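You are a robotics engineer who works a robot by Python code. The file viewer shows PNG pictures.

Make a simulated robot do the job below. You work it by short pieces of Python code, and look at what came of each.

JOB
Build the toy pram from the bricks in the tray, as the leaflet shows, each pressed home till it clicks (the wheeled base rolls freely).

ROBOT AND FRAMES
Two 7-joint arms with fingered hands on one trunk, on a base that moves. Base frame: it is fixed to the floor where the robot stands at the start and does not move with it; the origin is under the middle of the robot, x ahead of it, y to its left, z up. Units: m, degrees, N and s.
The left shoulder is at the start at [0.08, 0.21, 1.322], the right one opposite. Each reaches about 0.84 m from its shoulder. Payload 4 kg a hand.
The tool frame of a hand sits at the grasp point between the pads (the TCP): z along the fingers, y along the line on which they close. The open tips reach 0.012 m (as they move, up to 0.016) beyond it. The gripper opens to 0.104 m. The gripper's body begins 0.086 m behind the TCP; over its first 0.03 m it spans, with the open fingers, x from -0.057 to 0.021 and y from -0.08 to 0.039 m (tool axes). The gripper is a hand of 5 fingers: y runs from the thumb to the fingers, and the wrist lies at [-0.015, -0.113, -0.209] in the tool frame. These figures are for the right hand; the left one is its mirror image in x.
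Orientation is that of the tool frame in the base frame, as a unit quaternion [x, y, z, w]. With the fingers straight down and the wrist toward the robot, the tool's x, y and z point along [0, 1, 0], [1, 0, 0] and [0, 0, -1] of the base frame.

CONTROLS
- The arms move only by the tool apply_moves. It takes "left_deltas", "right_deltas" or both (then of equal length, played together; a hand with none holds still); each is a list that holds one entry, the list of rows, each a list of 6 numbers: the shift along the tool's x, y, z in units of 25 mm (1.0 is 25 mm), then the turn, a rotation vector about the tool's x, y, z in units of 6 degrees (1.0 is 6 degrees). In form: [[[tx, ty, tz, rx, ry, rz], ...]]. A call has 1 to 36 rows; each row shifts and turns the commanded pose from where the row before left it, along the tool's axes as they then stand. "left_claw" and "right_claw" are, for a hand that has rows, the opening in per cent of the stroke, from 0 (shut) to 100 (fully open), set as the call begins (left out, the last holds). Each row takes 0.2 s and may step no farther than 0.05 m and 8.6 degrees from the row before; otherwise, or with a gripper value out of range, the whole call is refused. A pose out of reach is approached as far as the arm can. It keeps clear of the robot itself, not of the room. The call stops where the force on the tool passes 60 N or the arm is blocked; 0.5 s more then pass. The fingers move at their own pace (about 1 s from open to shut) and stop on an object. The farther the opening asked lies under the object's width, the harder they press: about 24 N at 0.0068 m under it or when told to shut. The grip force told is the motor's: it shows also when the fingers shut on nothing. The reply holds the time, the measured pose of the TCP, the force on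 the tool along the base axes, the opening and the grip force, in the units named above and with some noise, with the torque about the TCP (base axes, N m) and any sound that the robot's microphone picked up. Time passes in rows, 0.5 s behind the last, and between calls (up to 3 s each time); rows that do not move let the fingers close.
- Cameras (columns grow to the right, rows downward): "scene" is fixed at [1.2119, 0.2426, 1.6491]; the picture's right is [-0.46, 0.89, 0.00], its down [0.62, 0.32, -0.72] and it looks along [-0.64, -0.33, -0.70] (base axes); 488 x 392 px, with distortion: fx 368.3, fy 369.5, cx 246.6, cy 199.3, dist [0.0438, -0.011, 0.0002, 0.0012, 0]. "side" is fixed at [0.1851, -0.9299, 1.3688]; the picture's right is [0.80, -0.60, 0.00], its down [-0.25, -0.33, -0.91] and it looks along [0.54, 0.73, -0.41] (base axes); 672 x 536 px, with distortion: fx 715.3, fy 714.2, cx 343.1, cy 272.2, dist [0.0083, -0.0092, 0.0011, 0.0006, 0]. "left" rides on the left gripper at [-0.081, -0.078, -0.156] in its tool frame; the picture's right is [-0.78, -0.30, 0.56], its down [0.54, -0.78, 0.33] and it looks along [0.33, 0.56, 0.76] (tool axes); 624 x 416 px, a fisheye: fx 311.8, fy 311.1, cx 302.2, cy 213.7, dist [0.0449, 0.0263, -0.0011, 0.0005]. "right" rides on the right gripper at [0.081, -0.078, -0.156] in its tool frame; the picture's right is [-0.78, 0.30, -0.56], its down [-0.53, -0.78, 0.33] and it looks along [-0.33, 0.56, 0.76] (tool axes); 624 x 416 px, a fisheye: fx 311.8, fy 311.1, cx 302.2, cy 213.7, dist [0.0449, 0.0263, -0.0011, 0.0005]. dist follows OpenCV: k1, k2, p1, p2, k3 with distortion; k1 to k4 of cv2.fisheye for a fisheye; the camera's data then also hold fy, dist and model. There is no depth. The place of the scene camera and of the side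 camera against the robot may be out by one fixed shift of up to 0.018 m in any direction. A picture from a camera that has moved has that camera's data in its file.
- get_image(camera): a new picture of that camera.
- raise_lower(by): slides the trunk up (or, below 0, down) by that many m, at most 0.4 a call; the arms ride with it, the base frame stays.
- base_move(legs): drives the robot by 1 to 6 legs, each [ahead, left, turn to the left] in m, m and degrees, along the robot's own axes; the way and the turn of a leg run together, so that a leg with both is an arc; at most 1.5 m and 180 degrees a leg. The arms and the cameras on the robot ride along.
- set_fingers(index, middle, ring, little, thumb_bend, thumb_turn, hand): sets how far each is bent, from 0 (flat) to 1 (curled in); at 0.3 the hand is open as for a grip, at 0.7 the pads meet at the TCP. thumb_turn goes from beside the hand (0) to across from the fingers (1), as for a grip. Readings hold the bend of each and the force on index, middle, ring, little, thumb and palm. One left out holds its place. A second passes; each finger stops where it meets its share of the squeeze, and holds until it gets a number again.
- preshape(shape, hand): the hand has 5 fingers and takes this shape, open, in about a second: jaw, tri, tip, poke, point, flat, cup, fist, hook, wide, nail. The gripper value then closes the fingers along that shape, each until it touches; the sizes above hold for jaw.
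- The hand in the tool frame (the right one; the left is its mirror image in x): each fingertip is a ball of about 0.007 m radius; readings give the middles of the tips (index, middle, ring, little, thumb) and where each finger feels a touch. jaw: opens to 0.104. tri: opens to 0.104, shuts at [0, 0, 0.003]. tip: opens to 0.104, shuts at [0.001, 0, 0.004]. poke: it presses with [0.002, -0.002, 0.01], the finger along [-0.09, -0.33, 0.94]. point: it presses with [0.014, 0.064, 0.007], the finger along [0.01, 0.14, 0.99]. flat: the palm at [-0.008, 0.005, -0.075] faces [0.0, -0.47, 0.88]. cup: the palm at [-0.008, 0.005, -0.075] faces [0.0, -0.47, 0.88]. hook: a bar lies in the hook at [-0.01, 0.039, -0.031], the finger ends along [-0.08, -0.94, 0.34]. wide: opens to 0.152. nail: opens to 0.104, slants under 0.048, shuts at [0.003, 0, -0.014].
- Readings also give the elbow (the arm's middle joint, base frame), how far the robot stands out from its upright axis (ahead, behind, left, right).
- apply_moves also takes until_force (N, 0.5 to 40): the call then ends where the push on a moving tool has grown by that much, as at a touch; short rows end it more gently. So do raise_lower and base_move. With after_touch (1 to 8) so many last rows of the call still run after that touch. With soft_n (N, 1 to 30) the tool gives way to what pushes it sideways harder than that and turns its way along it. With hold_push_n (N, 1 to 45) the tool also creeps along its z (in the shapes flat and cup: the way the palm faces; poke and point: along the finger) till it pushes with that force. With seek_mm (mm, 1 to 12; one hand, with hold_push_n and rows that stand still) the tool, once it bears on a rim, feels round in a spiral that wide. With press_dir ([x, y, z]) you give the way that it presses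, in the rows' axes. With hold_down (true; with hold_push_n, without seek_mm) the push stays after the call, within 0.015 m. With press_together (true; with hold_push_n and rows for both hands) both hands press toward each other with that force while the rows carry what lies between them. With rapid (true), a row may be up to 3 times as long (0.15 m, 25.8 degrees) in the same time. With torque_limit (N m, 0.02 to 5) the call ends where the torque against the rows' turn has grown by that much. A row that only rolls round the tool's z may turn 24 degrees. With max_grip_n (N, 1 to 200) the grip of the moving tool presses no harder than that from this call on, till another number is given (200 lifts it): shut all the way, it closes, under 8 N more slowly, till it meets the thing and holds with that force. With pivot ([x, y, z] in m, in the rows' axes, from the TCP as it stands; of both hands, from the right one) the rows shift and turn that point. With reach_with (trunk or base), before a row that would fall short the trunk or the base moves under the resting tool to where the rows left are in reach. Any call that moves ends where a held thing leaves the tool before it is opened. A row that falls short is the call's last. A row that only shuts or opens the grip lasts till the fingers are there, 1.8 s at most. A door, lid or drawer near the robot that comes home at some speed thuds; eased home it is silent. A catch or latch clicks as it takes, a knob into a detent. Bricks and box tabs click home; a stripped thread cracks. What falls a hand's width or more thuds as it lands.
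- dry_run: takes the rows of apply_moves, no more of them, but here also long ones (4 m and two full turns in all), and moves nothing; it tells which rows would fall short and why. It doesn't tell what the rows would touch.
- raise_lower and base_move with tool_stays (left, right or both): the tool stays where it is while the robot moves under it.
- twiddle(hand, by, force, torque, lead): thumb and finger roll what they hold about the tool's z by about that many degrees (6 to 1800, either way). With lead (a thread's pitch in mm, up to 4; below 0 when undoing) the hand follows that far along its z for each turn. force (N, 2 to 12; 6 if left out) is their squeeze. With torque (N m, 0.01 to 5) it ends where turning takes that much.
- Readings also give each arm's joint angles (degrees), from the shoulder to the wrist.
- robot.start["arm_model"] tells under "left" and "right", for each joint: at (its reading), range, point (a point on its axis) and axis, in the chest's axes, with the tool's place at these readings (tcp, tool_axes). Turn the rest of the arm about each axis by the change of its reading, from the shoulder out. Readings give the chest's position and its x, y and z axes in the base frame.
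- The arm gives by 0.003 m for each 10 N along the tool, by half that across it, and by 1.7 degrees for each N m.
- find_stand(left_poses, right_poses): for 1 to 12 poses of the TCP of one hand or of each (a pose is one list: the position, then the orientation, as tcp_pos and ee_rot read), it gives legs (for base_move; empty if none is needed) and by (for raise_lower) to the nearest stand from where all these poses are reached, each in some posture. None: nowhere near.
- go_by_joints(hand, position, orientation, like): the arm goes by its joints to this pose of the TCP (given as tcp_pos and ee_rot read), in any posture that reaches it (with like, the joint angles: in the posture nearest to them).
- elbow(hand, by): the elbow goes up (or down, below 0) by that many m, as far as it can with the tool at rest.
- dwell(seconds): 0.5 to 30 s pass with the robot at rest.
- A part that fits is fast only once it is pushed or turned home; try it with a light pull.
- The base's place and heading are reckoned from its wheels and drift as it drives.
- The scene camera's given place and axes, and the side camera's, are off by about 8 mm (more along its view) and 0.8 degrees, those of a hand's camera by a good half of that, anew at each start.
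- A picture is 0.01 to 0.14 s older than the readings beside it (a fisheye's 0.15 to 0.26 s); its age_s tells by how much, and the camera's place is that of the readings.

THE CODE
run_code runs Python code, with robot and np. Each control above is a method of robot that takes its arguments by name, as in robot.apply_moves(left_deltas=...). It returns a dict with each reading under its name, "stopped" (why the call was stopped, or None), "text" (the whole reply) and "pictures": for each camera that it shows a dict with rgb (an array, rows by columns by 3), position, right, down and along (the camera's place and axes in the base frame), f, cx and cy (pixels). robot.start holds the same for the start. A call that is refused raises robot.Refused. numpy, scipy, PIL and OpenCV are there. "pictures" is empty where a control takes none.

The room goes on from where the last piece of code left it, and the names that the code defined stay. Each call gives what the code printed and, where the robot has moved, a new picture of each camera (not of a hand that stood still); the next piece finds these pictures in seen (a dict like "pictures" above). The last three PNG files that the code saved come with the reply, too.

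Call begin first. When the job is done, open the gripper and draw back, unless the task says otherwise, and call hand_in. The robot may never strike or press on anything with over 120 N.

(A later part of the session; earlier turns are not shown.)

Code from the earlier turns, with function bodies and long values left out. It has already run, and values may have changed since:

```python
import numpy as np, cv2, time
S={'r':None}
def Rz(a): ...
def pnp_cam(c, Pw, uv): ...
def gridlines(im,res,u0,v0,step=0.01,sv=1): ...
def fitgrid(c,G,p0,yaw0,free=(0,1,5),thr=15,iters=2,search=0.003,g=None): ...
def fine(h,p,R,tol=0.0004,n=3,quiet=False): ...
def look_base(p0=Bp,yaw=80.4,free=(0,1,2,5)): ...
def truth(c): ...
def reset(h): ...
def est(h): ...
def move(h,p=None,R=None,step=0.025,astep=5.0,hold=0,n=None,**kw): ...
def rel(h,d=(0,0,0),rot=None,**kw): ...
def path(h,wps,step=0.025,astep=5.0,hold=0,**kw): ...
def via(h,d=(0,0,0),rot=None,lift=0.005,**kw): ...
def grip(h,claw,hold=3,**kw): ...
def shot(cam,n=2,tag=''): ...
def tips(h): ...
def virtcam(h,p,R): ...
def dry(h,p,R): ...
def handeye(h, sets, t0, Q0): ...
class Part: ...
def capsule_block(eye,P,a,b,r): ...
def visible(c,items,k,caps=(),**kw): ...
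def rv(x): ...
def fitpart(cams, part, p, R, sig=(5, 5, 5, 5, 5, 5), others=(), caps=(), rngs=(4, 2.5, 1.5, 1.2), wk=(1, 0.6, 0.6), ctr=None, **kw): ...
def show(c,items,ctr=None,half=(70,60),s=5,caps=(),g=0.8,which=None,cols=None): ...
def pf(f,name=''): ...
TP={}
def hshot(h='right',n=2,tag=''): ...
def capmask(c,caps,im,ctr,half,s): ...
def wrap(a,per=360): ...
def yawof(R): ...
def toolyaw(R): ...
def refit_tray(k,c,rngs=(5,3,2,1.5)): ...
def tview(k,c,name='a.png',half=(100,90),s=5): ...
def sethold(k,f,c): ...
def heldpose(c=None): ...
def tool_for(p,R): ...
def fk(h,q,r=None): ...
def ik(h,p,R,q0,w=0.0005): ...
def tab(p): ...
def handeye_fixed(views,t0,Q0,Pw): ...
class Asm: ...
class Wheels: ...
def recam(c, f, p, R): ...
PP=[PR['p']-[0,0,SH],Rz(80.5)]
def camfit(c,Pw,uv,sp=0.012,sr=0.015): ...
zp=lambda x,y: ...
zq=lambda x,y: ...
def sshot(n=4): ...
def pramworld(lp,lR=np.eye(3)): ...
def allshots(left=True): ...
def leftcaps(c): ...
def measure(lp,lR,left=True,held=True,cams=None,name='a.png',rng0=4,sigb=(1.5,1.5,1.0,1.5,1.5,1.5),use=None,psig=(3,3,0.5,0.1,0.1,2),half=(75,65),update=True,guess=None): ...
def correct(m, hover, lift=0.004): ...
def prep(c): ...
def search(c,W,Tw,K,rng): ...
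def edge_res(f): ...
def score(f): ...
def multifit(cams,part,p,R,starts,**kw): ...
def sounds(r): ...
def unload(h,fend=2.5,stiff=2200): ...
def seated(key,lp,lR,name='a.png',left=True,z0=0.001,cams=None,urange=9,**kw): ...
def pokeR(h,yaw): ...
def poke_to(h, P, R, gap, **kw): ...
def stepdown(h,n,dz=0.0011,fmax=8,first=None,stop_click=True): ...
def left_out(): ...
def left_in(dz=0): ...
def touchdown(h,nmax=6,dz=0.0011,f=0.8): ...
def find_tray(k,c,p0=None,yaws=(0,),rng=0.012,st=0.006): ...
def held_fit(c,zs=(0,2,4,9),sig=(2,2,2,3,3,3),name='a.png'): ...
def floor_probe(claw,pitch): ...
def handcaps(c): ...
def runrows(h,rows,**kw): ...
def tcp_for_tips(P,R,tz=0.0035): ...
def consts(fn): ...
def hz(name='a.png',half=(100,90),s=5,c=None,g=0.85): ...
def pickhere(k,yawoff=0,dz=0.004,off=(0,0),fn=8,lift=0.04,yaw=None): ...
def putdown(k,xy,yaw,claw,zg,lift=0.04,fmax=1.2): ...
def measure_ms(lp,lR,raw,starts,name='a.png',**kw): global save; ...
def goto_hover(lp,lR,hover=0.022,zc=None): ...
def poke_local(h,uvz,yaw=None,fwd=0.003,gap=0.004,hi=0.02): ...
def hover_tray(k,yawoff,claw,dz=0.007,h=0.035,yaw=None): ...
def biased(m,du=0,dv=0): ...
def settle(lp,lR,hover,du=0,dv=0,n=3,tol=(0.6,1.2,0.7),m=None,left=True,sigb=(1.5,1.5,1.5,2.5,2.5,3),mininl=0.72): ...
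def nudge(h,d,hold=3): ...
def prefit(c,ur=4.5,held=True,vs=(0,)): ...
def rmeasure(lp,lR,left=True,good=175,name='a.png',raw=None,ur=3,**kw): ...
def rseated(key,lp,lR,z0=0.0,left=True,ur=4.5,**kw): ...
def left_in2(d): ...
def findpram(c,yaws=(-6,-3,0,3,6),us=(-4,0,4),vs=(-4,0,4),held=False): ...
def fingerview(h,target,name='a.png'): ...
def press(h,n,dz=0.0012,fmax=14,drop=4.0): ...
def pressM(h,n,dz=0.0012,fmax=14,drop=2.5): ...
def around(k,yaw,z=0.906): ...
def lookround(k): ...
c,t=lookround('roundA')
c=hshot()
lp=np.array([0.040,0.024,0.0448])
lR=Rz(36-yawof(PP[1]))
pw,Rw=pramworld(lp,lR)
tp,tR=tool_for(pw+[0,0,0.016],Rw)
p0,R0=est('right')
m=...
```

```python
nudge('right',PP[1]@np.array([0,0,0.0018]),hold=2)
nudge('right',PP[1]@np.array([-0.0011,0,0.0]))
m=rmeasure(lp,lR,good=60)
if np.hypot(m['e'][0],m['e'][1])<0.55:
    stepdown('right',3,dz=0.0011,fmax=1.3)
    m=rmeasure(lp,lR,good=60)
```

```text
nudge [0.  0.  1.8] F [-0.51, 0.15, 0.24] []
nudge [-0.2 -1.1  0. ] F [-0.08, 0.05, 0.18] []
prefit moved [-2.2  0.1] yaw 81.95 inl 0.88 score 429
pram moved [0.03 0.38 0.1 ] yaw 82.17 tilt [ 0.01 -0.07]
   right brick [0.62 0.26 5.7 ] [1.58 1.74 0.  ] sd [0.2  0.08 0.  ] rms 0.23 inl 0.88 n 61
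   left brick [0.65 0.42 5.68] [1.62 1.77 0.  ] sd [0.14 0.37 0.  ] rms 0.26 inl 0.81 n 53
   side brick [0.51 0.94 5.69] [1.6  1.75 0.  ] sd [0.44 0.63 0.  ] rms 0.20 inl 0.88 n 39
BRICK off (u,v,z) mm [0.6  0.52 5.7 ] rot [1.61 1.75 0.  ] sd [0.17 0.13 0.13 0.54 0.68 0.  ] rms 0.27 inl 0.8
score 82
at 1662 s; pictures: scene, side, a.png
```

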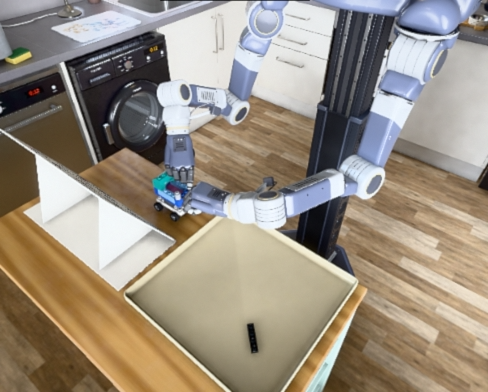

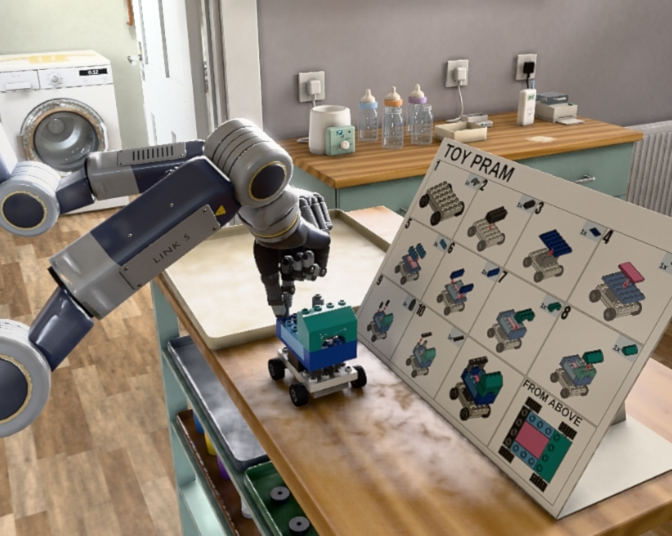

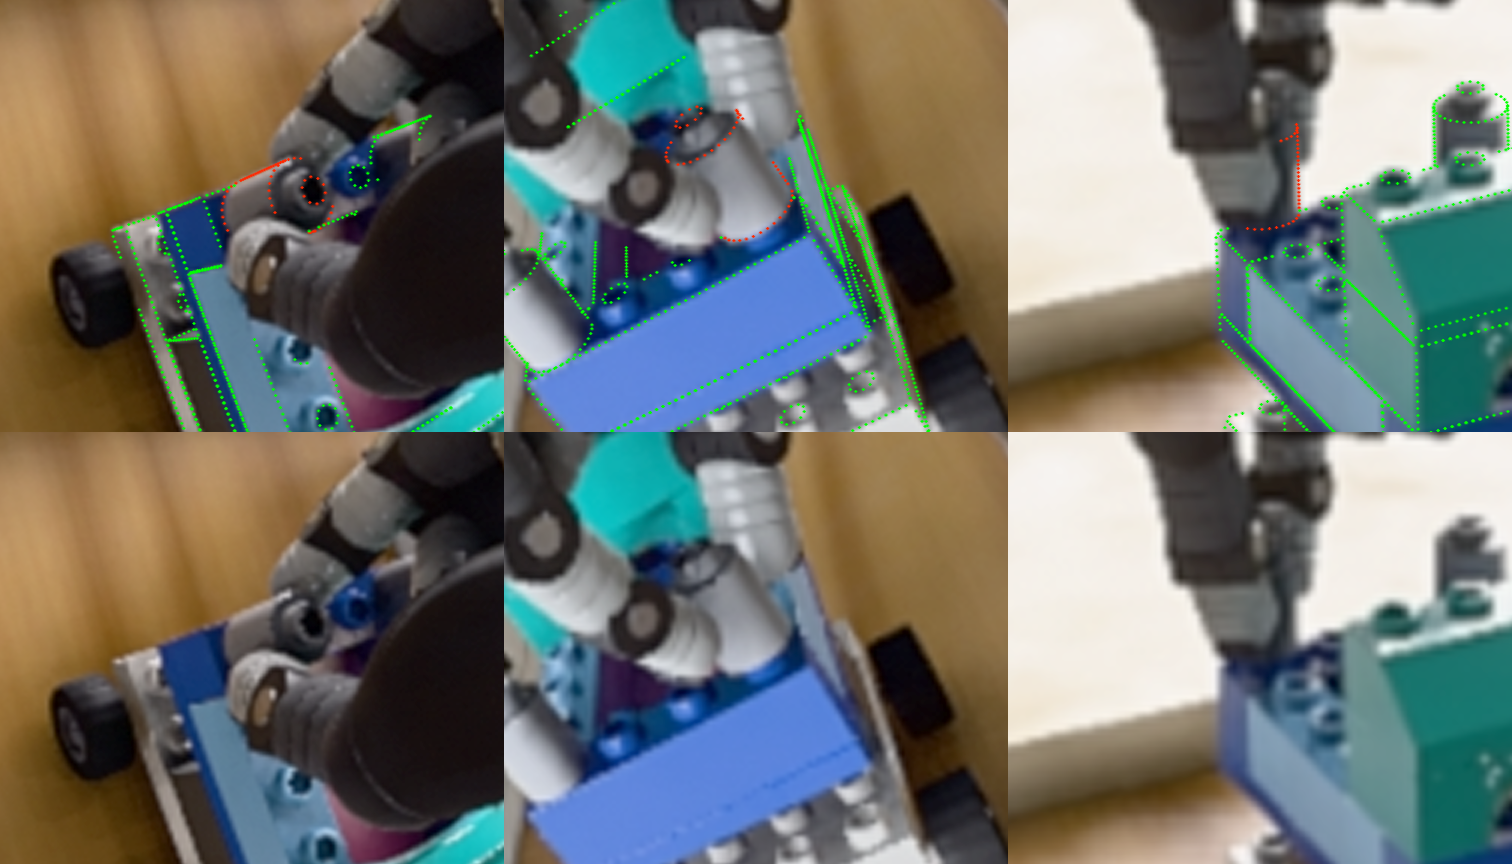

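```python
nudge('right',PP[1]@np.array([-0.0008,-0.0004,-0.0008]))
m=rmeasure(lp,lR,good=60)
if np.hypot(m['e'][0],m['e'][1])<0.65:
    stepdown('right',3,dz=0.0011,fmax=1.3)
    m=rmeasure(lp,lR,good=60)
```

```text
nudge [ 0.3 -0.8 -0.8] F [0.0, 0.34, 0.06] []
prefit moved [-0.8  0.2] yaw 81.97 inl 0.90 score 423
pram moved [-0.14  0.3   0.04] yaw 81.97 tilt [ 0.02 -0.08]
   right brick [-1.13 -0.1   4.7 ] [2.02 1.89 0.  ] sd [0.2  0.09 0.  ] rms 0.30 inl 0.76 n 61
   left brick [-1.05  0.19  4.69] [2.06 1.93 0.  ] sd [0.13 0.37 0.  ] rms 0.22 inl 0.89 n 52
   side brick [-1.5   0.77  4.67] [2.05 1.9  0.  ] sd [0.45 0.63 0.  ] rms 0.23 inl 0.83 n 42
BRICK off (u,v,z) mm [-1.13  0.23  4.7 ] rot [2.05 1.9  0.  ] sd [0.17 0.15 0.13 0.56 0.66 0.  ] rms 0.30 inl 
score 78
at 1664 s; pictures: scene, side, a.png
```

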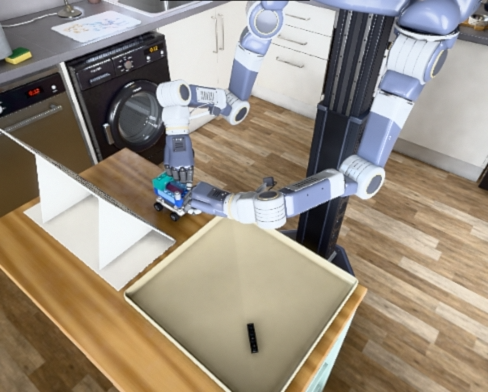

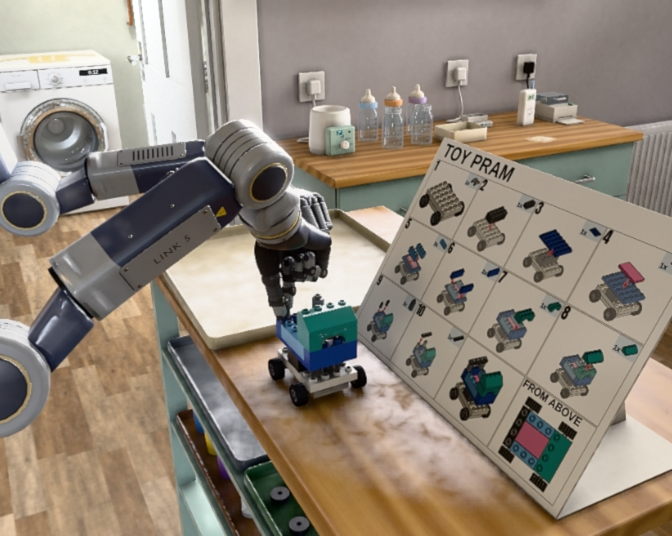

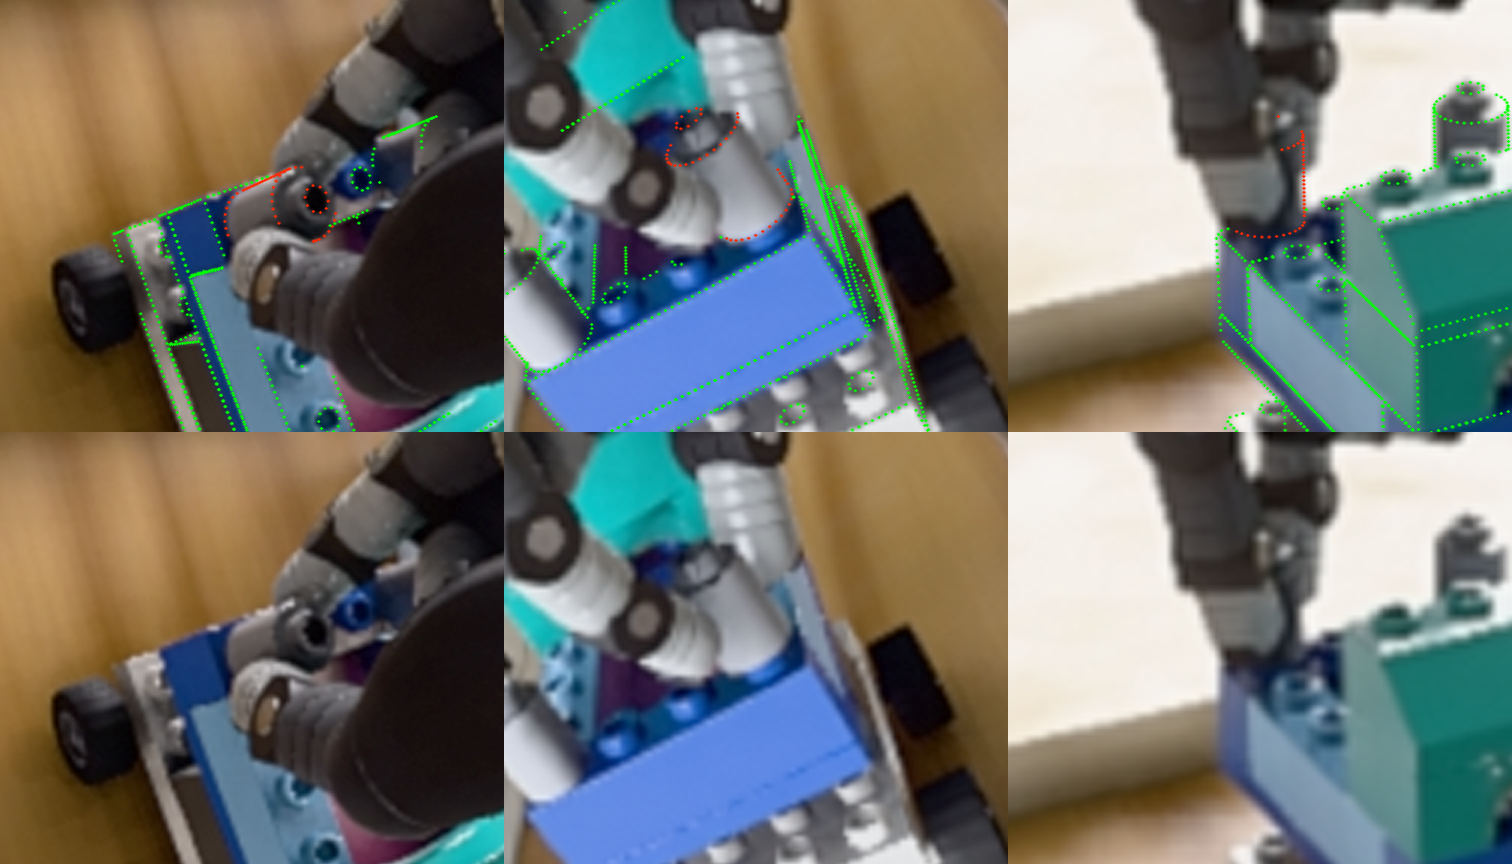

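```python
correct(biased(m,-0.2,0),0.0055,0.0015)
m=rmeasure(lp,lR,good=60)
```

```text
prefit moved [-1.   0.6] yaw 82.20 inl 0.90 score 416
pram moved [-0.34  0.2   0.05] yaw 82.05 tilt [ 0.04 -0.08]
   right brick [ 0.04 -0.5   5.42] [-1.05 -0.63  0.  ] sd [0.2  0.08 0.  ] rms 0.23 inl 0.92 n 65
   left brick [-0.01 -0.21  5.41] [-1.02 -0.61  0.  ] sd [0.12 0.37 0.  ] rms 0.22 inl 0.91 n 53
   side brick [-0.29 -0.04  5.4 ] [-1.02 -0.63  0.  ] sd [0.45 0.67 0.  ] rms 0.32 inl 0.74 n 46
BRICK off (u,v,z) mm [ 0.01 -0.26  5.42] rot [-1.03 -0.62  0.  ] sd [0.15 0.14 0.12 0.54 0.61 0.  ] rms 0.26 i
score 96
at 1666 s; pictures: scene, right, side, a.png
```

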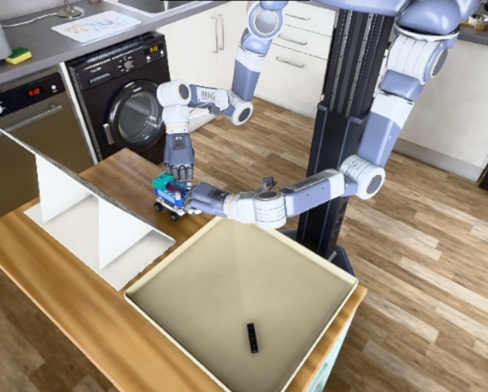

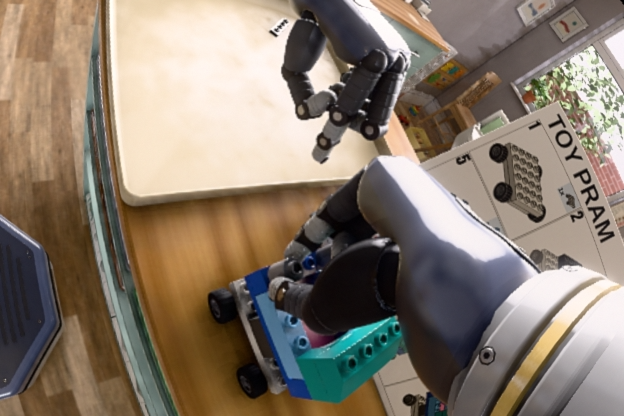

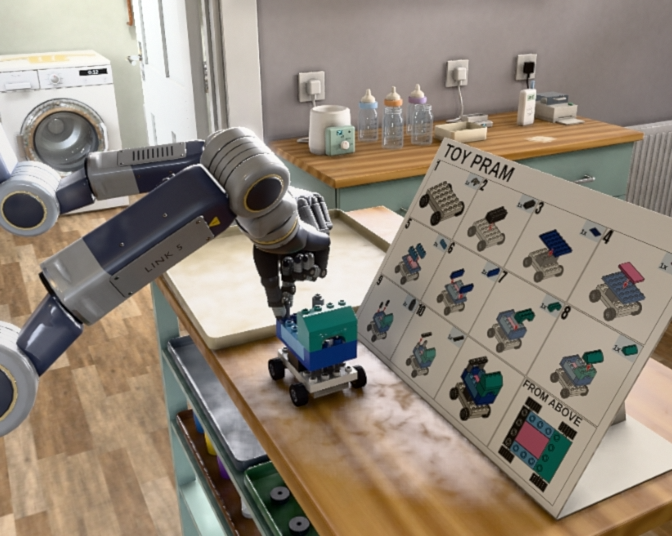

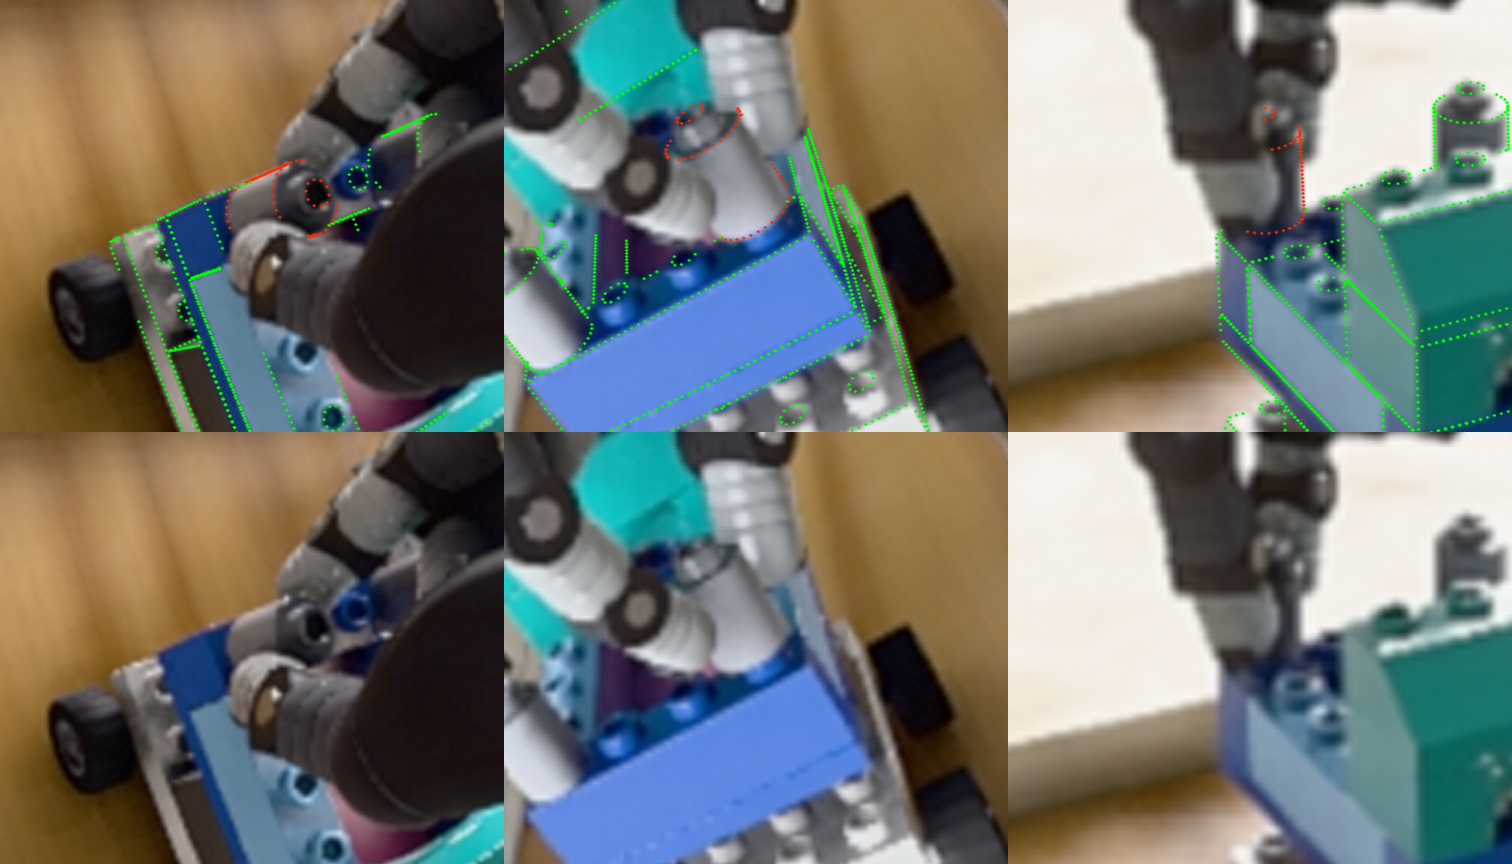

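```python
stepdown('right',3,dz=0.0011,fmax=1.3,first=0.0016)
m=rmeasure(lp,lR,good=60)
```

```text
down 1.6 p [0.6026, -0.2379, 0.9819] F [0.45 0.04 1.64] ff [6.5, 0.1, 6.3] tip [ 1.1 12.3  3.8] []
prefit moved [-2.4  0.2] yaw 82.13 inl 0.89 score 429
pram moved [-0.03  0.3   0.08] yaw 82.10 tilt [ 0.02 -0.06]
   right brick [ 1.2  -0.3   4.53] [-0.37  0.5   0.  ] sd [0.2  0.08 0.  ] rms 0.25 inl 0.87 n 65
   left brick [ 1.15 -0.03  4.52] [-0.32  0.55  0.  ] sd [0.12 0.37 0.  ] rms 0.25 inl 0.90 n 59
   side brick [0.9  0.05 4.52] [-0.36  0.52  0.  ] sd [0.5  0.74 0.  ] rms 0.28 inl 0.70 n 37
BRICK off (u,v,z) mm [ 1.17 -0.08  4.53] rot [-0.35  0.52  0.  ] sd [0.15 0.13 0.13 0.57 0.63 0.  ] rms 0.26 i
score 86
at 1668 s; pictures: scene, side, a.png
```

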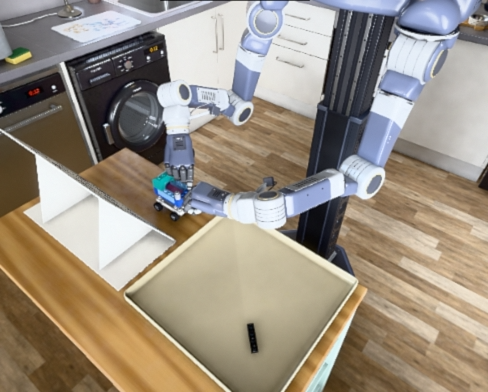

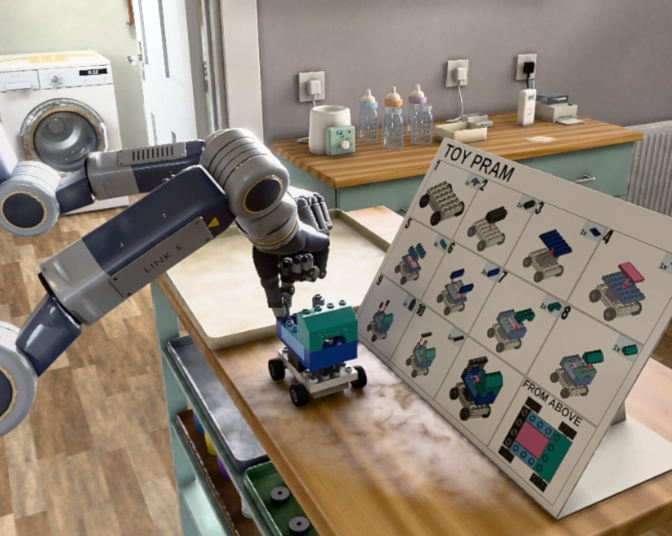

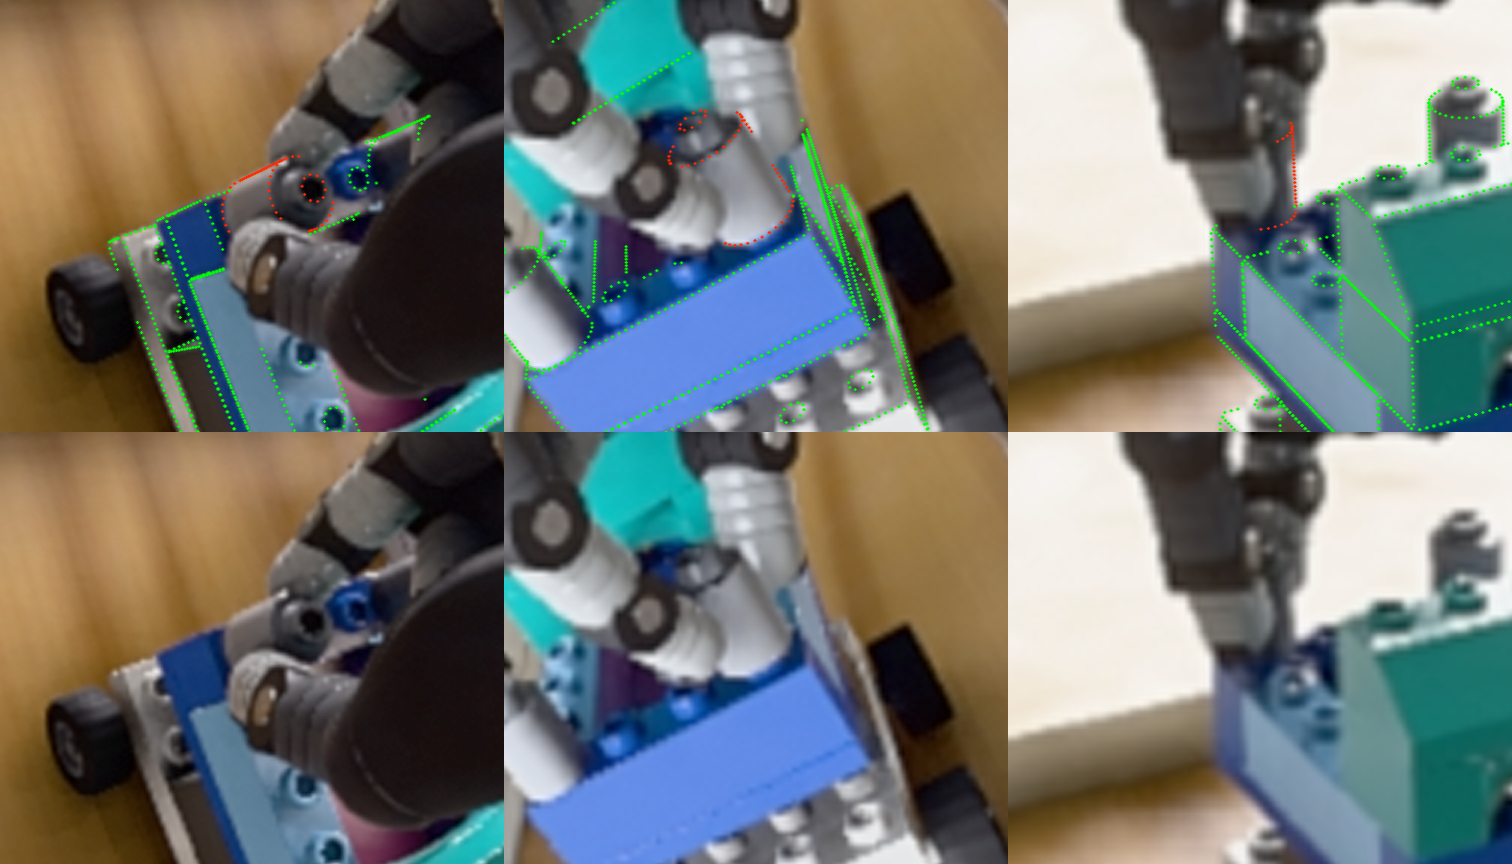

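```python
for k in range(3):
    e=m['e']
    nudge('right',PP[1]@np.array([0,0,0.0016]),hold=2)
    nudge('right',PP[1]@np.array([-0.55*e[0]*1e-3,-0.55*e[1]*1e-3,-0.0017]))
    m=rmeasure(lp,lR,good=60)
    if m['e'][2]<4.1 or m['score']<60 or np.hypot(*m['e'][:2])>2.5: break
```

```text
nudge [0.  0.  1.6] F [0.05, -0.37, -0.13] []
nudge [-0.1 -0.6 -1.7] F [-0.4, -0.05, 2.18] []
prefit moved [-1.9  0.7] yaw 82.17 inl 0.89 score 437
pram moved [-0.12  0.12  0.05] yaw 82.19 tilt [ 0.03 -0.07]
   right brick [1.39 0.11 4.45] [ 0.   -0.42  0.  ] sd [0.22 0.08 0.  ] rms 0.24 inl 0.97 n 64
   left brick [1.3  0.07 4.45] [ 0.06 -0.39  0.  ] sd [0.13 0.37 0.  ] rms 0.29 inl 0.83 n 56
   side brick [1.36 0.17 4.46] [ 0.06 -0.43  0.  ] sd [0.43 0.62 0.  ] rms 0.28 inl 0.82 n 43
BRICK off (u,v,z) mm [1.39 0.11 4.46] rot [ 0.04 -0.41  0.  ] sd [0.15 0.13 0.13 0.53 0.62 0.  ] rms 0.27 inl 
score 94
nudge [0.  0.  1.6] F [-0.23, -0.39, 0.51] []
nudge [-0.1 -0.8 -1.7] F [-0.53, -0.31, 2.69] []
prefit moved [-1.1  0.4] yaw 82.03 inl 0.89 score 425
pram moved [-0.11  0.18  0.05] yaw 82.11 tilt [ 0.03 -0.08]
   right brick [1.38 0.06 4.54] [-0.5  -0.46  0.  ] sd [0.2  0.08 0.  ] rms 0.21 inl 0.93 n 64
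   left brick [1.42 0.27 4.53] [-0.45 -0.42  0.  ] sd [0.13 0.37 0.  ] rms 0.31 inl 0.80 n 58
   side brick [1.07 0.8  4.52] [-0.5  -0.43  0.  ] sd [0.43 0.61 0.  ] rms 0.30 inl 0.77 n 42
BRICK off (u,v,z) mm [1.37 0.31 4.54] rot [-0.47 -0.44  0.  ] sd [0.16 0.13 0.13 0.53 0.62 0.  ] rms 0.28 inl 
score 90
nudge [0.  0.  1.6] F [0.04, 0.56, -0.02] []
nudge [ 0.1 -0.8 -1.7] F [0.42, -0.06, 2.54] []
prefit moved [-1.3  1.7] yaw 82.06 inl 0.89 score 432
pram moved [-0.79 -0.11  0.02] yaw 81.98 tilt [ 0.06 -0.08]
   right brick [ 0.83 -0.29  4.56] [-1.05 -0.21  0.  ] sd [0.2  0.08 0.  ] rms 0.24 inl 0.91 n 65
   left brick [ 0.8  -0.13  4.55] [-1.01 -0.16  0.  ] sd [0.15 0.37 0.  ] rms 0.24 inl 0.90 n 49
   side brick [0.66 0.25 4.55] [-1.04 -0.18  0.  ] sd [0.4 0.6 0. ] rms 0.20 inl 0.95 n 47
BRICK off (u,v,z) mm [ 0.81 -0.04  4.56] rot [-1.03 -0.18  0.  ] sd [0.16 0.13 0.13 0.52 0.68 0.  ] rms 0.26 i
score 89
at 1676 s; pictures: scene, side, a.png
```

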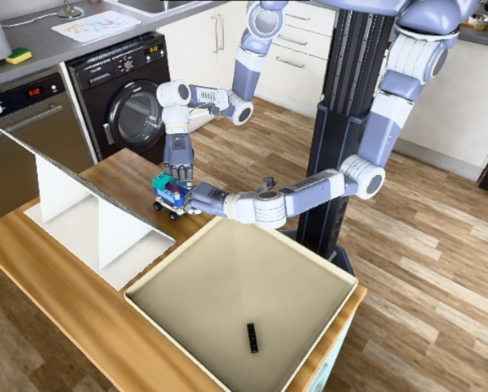

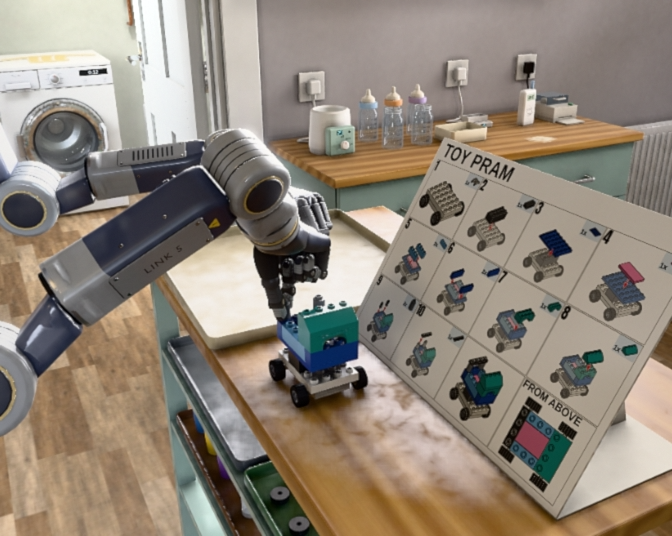

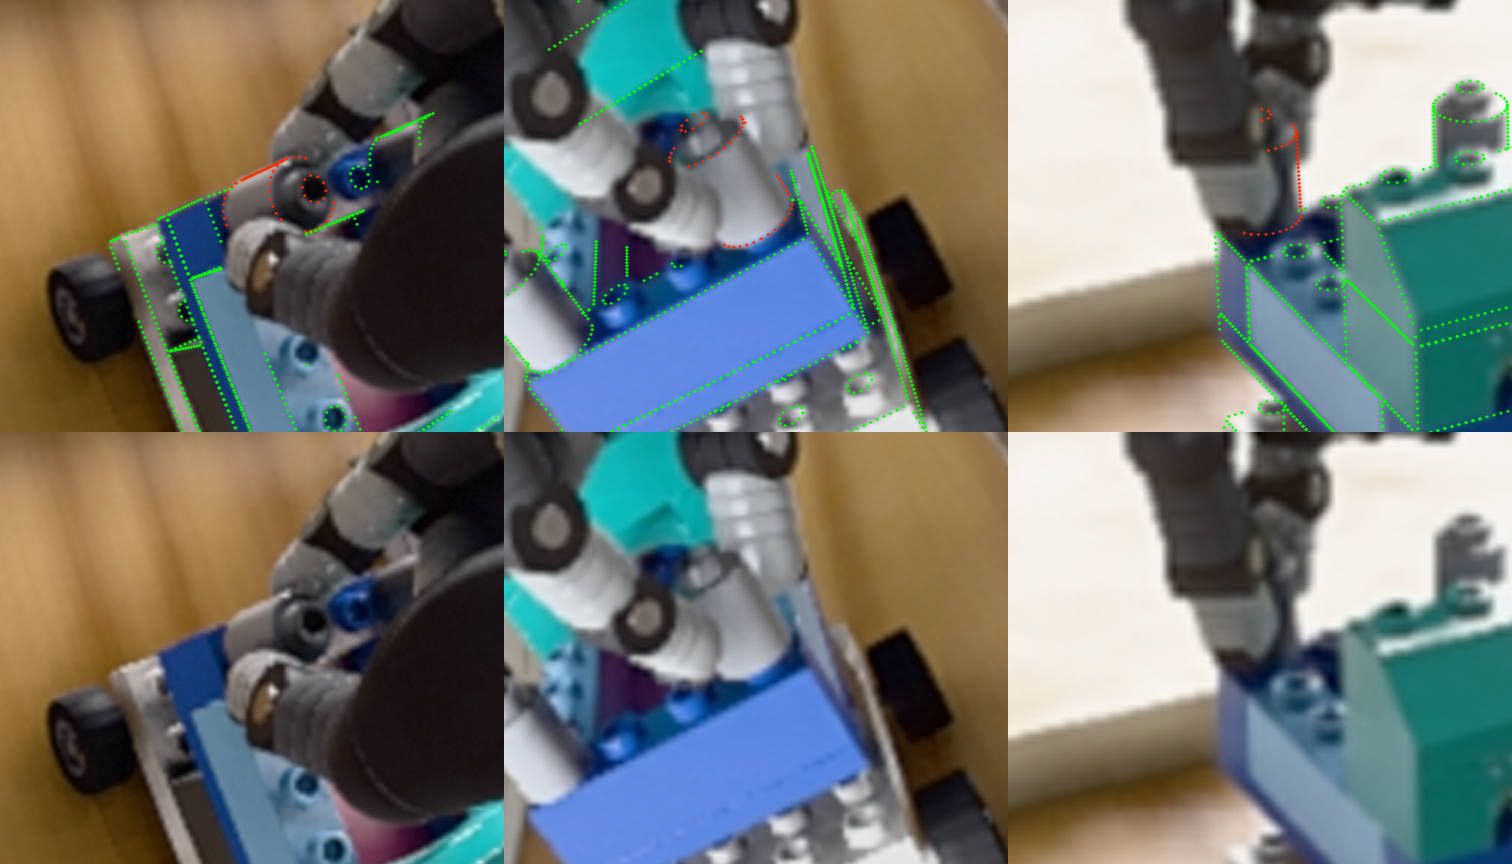

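```python
nudge('right',PP[1]@np.array([0,0,0.003]),hold=2)
nudge('right',PP[1]@np.array([-0.0011,0,0]))
m=rmeasure(lp,lR,good=60)
```

```text
nudge [0. 0. 3.] F [0.41, -0.37, 0.04] []
nudge [-0.2 -1.1  0. ] F [-0.18, 0.01, -0.2] []
prefit moved [-1.7 -0.5] yaw 82.12 inl 0.82 score 395
pram moved [-0.31  0.33  0.05] yaw 81.88 tilt [ 0.04 -0.07]
   right brick [-0.17 -0.35  5.88] [-0.66 -0.69  0.  ] sd [0.21 0.08 0.  ] rms 0.24 inl 0.90 n 63
   left brick [-0.29  0.02  5.86] [-0.66 -0.64  0.  ] sd [0.14 0.38 0.  ] rms 0.25 inl 0.88 n 49
   side brick [-0.59 -0.01  5.86] [-0.61 -0.68  0.  ] sd [0.39 0.57 0.  ] rms 0.25 inl 0.91 n 49
BRICK off (u,v,z) mm [-0.2  -0.09  5.88] rot [-0.64 -0.67  0.  ] sd [0.16 0.14 0.12 0.53 0.66 0.  ] rms 0.26 i
score 90
at 1679 s; pictures: scene, side, a.png
```

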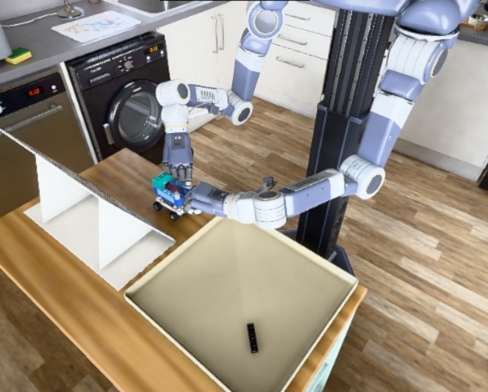

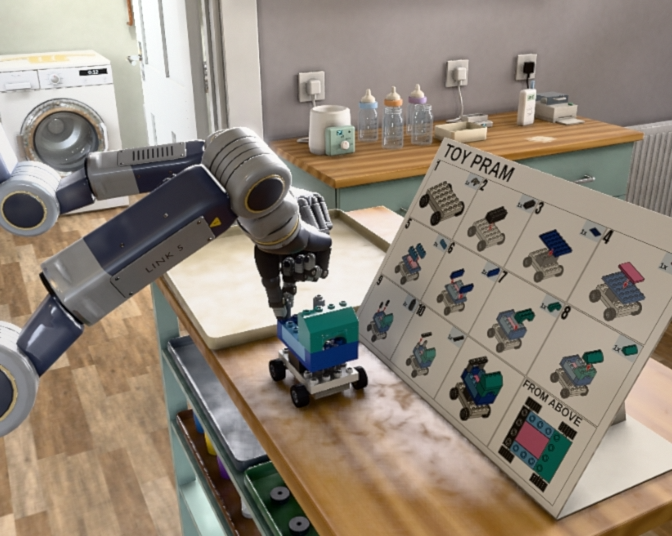

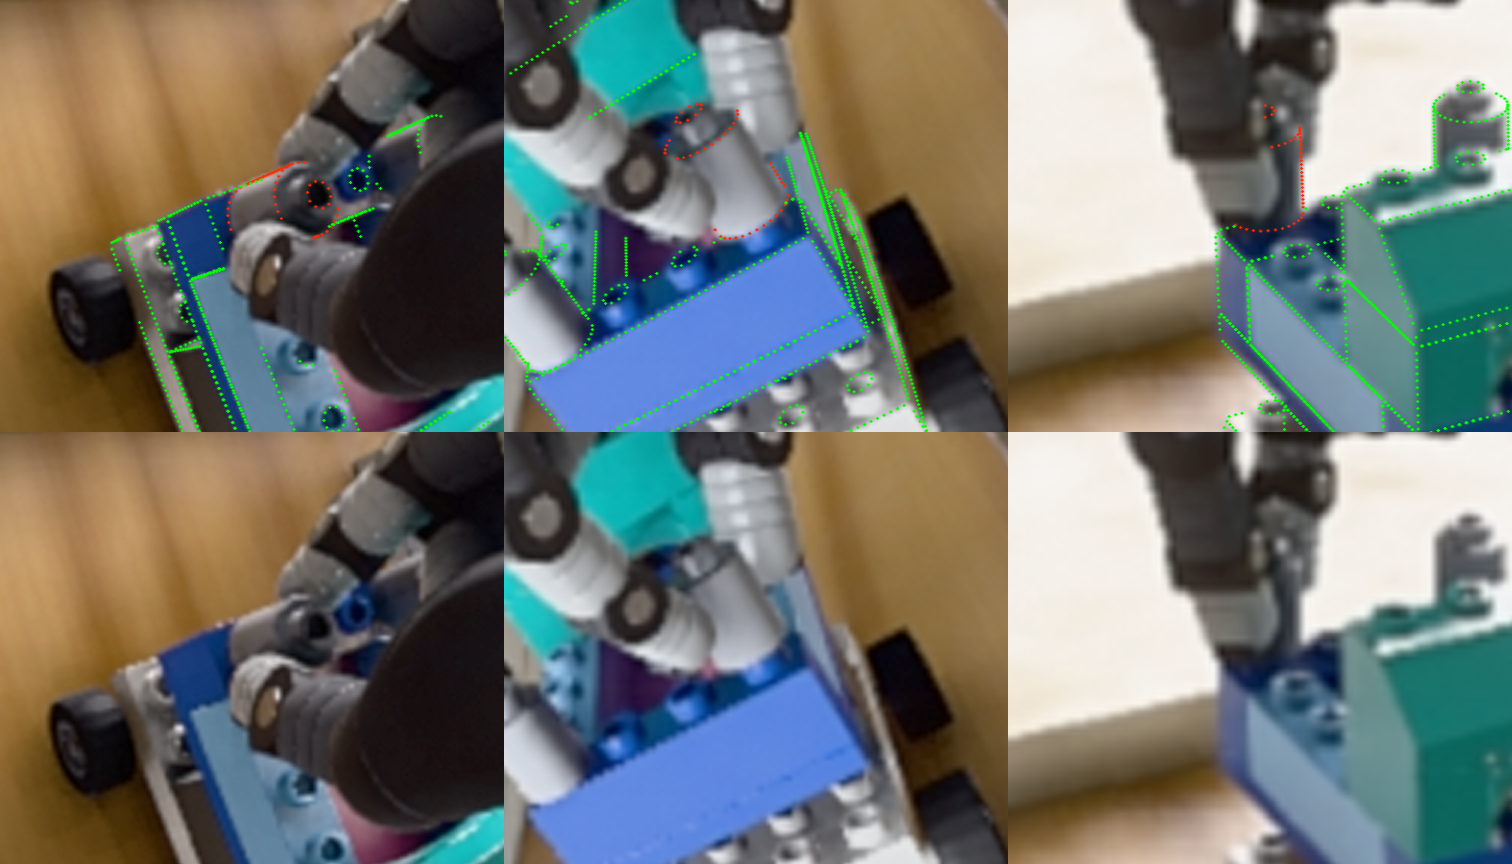

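```python
nudge('right',PP[1]@np.array([-0.0001,0,-0.0011]))
m=rmeasure(lp,lR,good=60)
e=m['e']
if e[2]>4.55:
    nudge('right',PP[1]@np.array([-0.6*e[0]*1e-3,-0.6*e[1]*1e-3,-0.0011]))
    m=rmeasure(lp,lR,good=60)
```

```text
nudge [-0.  -0.1 -1.1] F [-0.13, -0.15, -0.19] []
prefit moved [-1.2  0.6] yaw 82.19 inl 0.89 score 418
pram moved [-0.28  0.11  0.04] yaw 82.04 tilt [ 0.04 -0.07]
   right brick [-0.5  -0.29  6.22] [-1.11 -0.46  0.  ] sd [0.19 0.08 0.  ] rms 0.20 inl 0.93 n 67
   left brick [-0.53 -0.27  6.21] [-1.04 -0.42  0.  ] sd [0.12 0.37 0.  ] rms 0.29 inl 0.83 n 60
   side brick [-0.7   0.23  6.21] [-1.09 -0.44  0.  ] sd [0.45 0.65 0.  ] rms 0.28 inl 0.88 n 41
BRICK off (u,v,z) mm [-0.5  -0.18  6.23] rot [-1.08 -0.44  0.  ] sd [0.15 0.14 0.12 0.53 0.59 0.  ] rms 0.26 i
score 94
nudge [-0.1  0.3 -1.1] F [-0.12, -0.28, -0.04] []
prefit moved [-1.5  0. ] yaw 82.14 inl 0.85 score 392
pram moved [-0.09  0.4   0.09] yaw 82.06 tilt [ 0.02 -0.05]
   right brick [0.16 0.04 3.82] [ 0.94 -1.82  0.  ] sd [0.2  0.08 0.  ] rms 0.23 inl 0.85 n 64
   left brick [0.   0.22 3.82] [ 1.01 -1.81  0.  ] sd [0.14 0.37 0.  ] rms 0.25 inl 0.82 n 52
   side brick [-0.52  0.36  3.79] [ 1.   -1.84  0.  ] sd [0.39 0.56 0.  ] rms 0.24 inl 0.84 n 45
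BRICK off (u,v,z) mm [0.14 0.1  3.82] rot [ 0.99 -1.82  0.  ] sd [0.15 0.13 0.12 0.53 0.62 0.  ] rms 0.25 inl 
score 95
at 1683 s; pictures: scene, side, a.png
```

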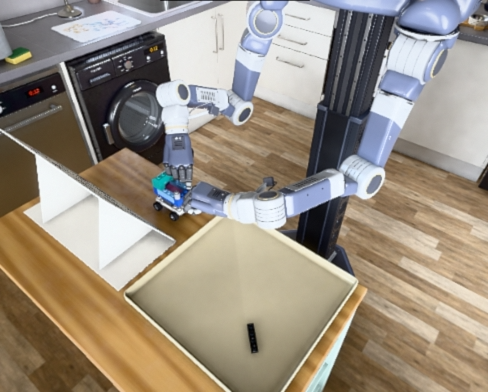

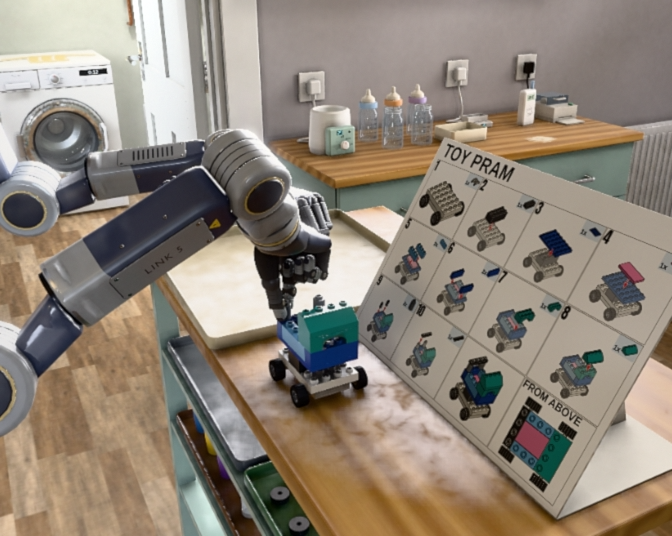

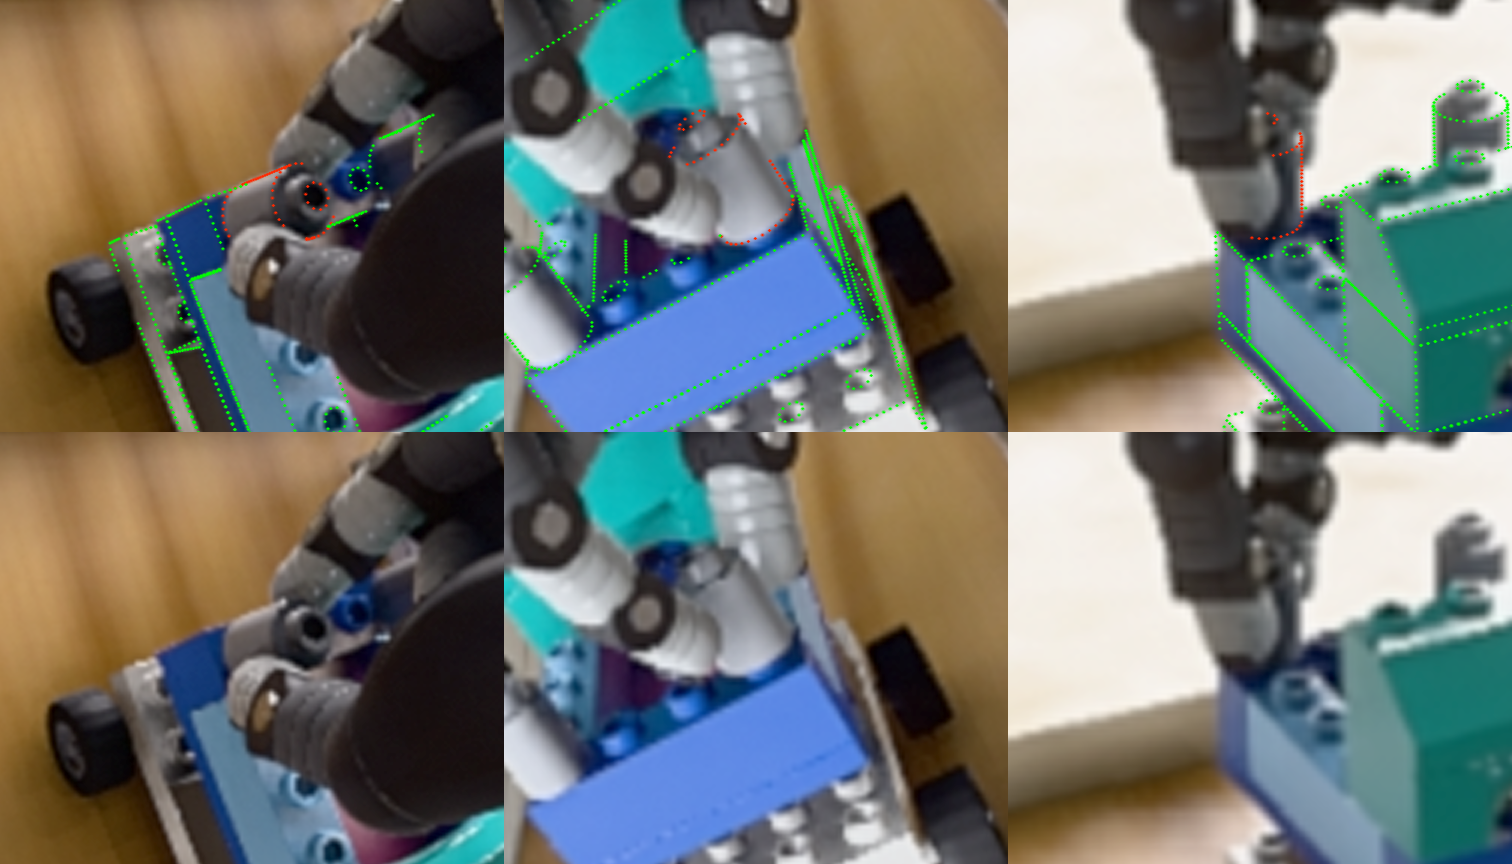

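```python
press('right',2,dz=0.0011,fmax=1.5)
grip('right',0,hold=4,max_grip_n=9)
res=press('right',5,dz=0.0011,fmax=5.2,drop=2.5)
print(res,S['r'].get('right_touch'))
m=rmeasure(lp,lR,good=60)
```

```text
1.1 z 0.9821 F [ 0.13 -0.24  1.15] ff [6.3, 0.0, 6.3] other [-0.34, 0.07, 0.07] []
2.2 z 0.9817 F [0.02 0.13 2.5 ] ff [6.7, 0.0, 6.5] other [-0.21, -0.05, 0.01] []
r p=[ 0.6015 -0.2406  0.9817] yaw=36.0 z=[ 0.037  0.033 -0.999] F=[-0.4, 0.3, 2.5] M=[-0.02, -0.02, -0.03] w=0.0093 g=9.2 ff=[8.9, 0.0, 0.1, 0.0, 9.0, 0.0] | right joints allow a turn about the tool's z of: [110.0, -170.0]
1.1 z 0.9813 F [-0.2  -0.23  3.85] ff [9.2, 0.0, 9.1] other [-0.21, 0.05, 0.05] []
2.2 z 0.9785 F [-0.35 -0.56  3.42] ff [9.3, 0.0, 9.3] other [-0.03, 0.05, -0.13] []
3.3 z 0.9783 F [-0.39  0.1   3.81] ff [9.8, 0.0, 10.0] other [0.13, -0.24, 0.01] []
4.4 z 0.9779 F [ 0.43 -0.01  4.37] ff [10.2, 0.1, 10.0] other [-0.17, 0.08, 0.18] ['heard: click']
click [[0.0014, 0.0083, 0.0037], None, None, None, [0.0004, -0.008, 0.0023]]
prefit moved [-1.4  1.1] yaw 81.99 inl 0.89 score 398
pram moved [-0.31  0.04  0.07] yaw 82.02 tilt [ 0.07 -0.08]
   right brick [0.12 0.1  0.16] [-0.15  0.18  0.  ] sd [0.21 0.08 0.  ] rms 0.28 inl 0.83 n 64
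   left brick [-0.18 -0.05  0.17] [-0.11  0.21  0.  ] sd [0.14 0.37 0.  ] rms 0.27 inl 0.85 n 46
   side brick [-0.32 -0.08  0.16] [-0.11  0.18  0.  ] sd [0.4  0.59 0.  ] rms 0.35 inl 0.69 n 40
BRICK off (u,v,z) mm [0.11 0.   0.18] rot [-0.13  0.19  0.  ] sd [0.17 0.14 0.14 0.57 0.68 0.  ] rms 0.30 inl 
score 80
at 1690 s; pictures: scene, right, side, a.png
```

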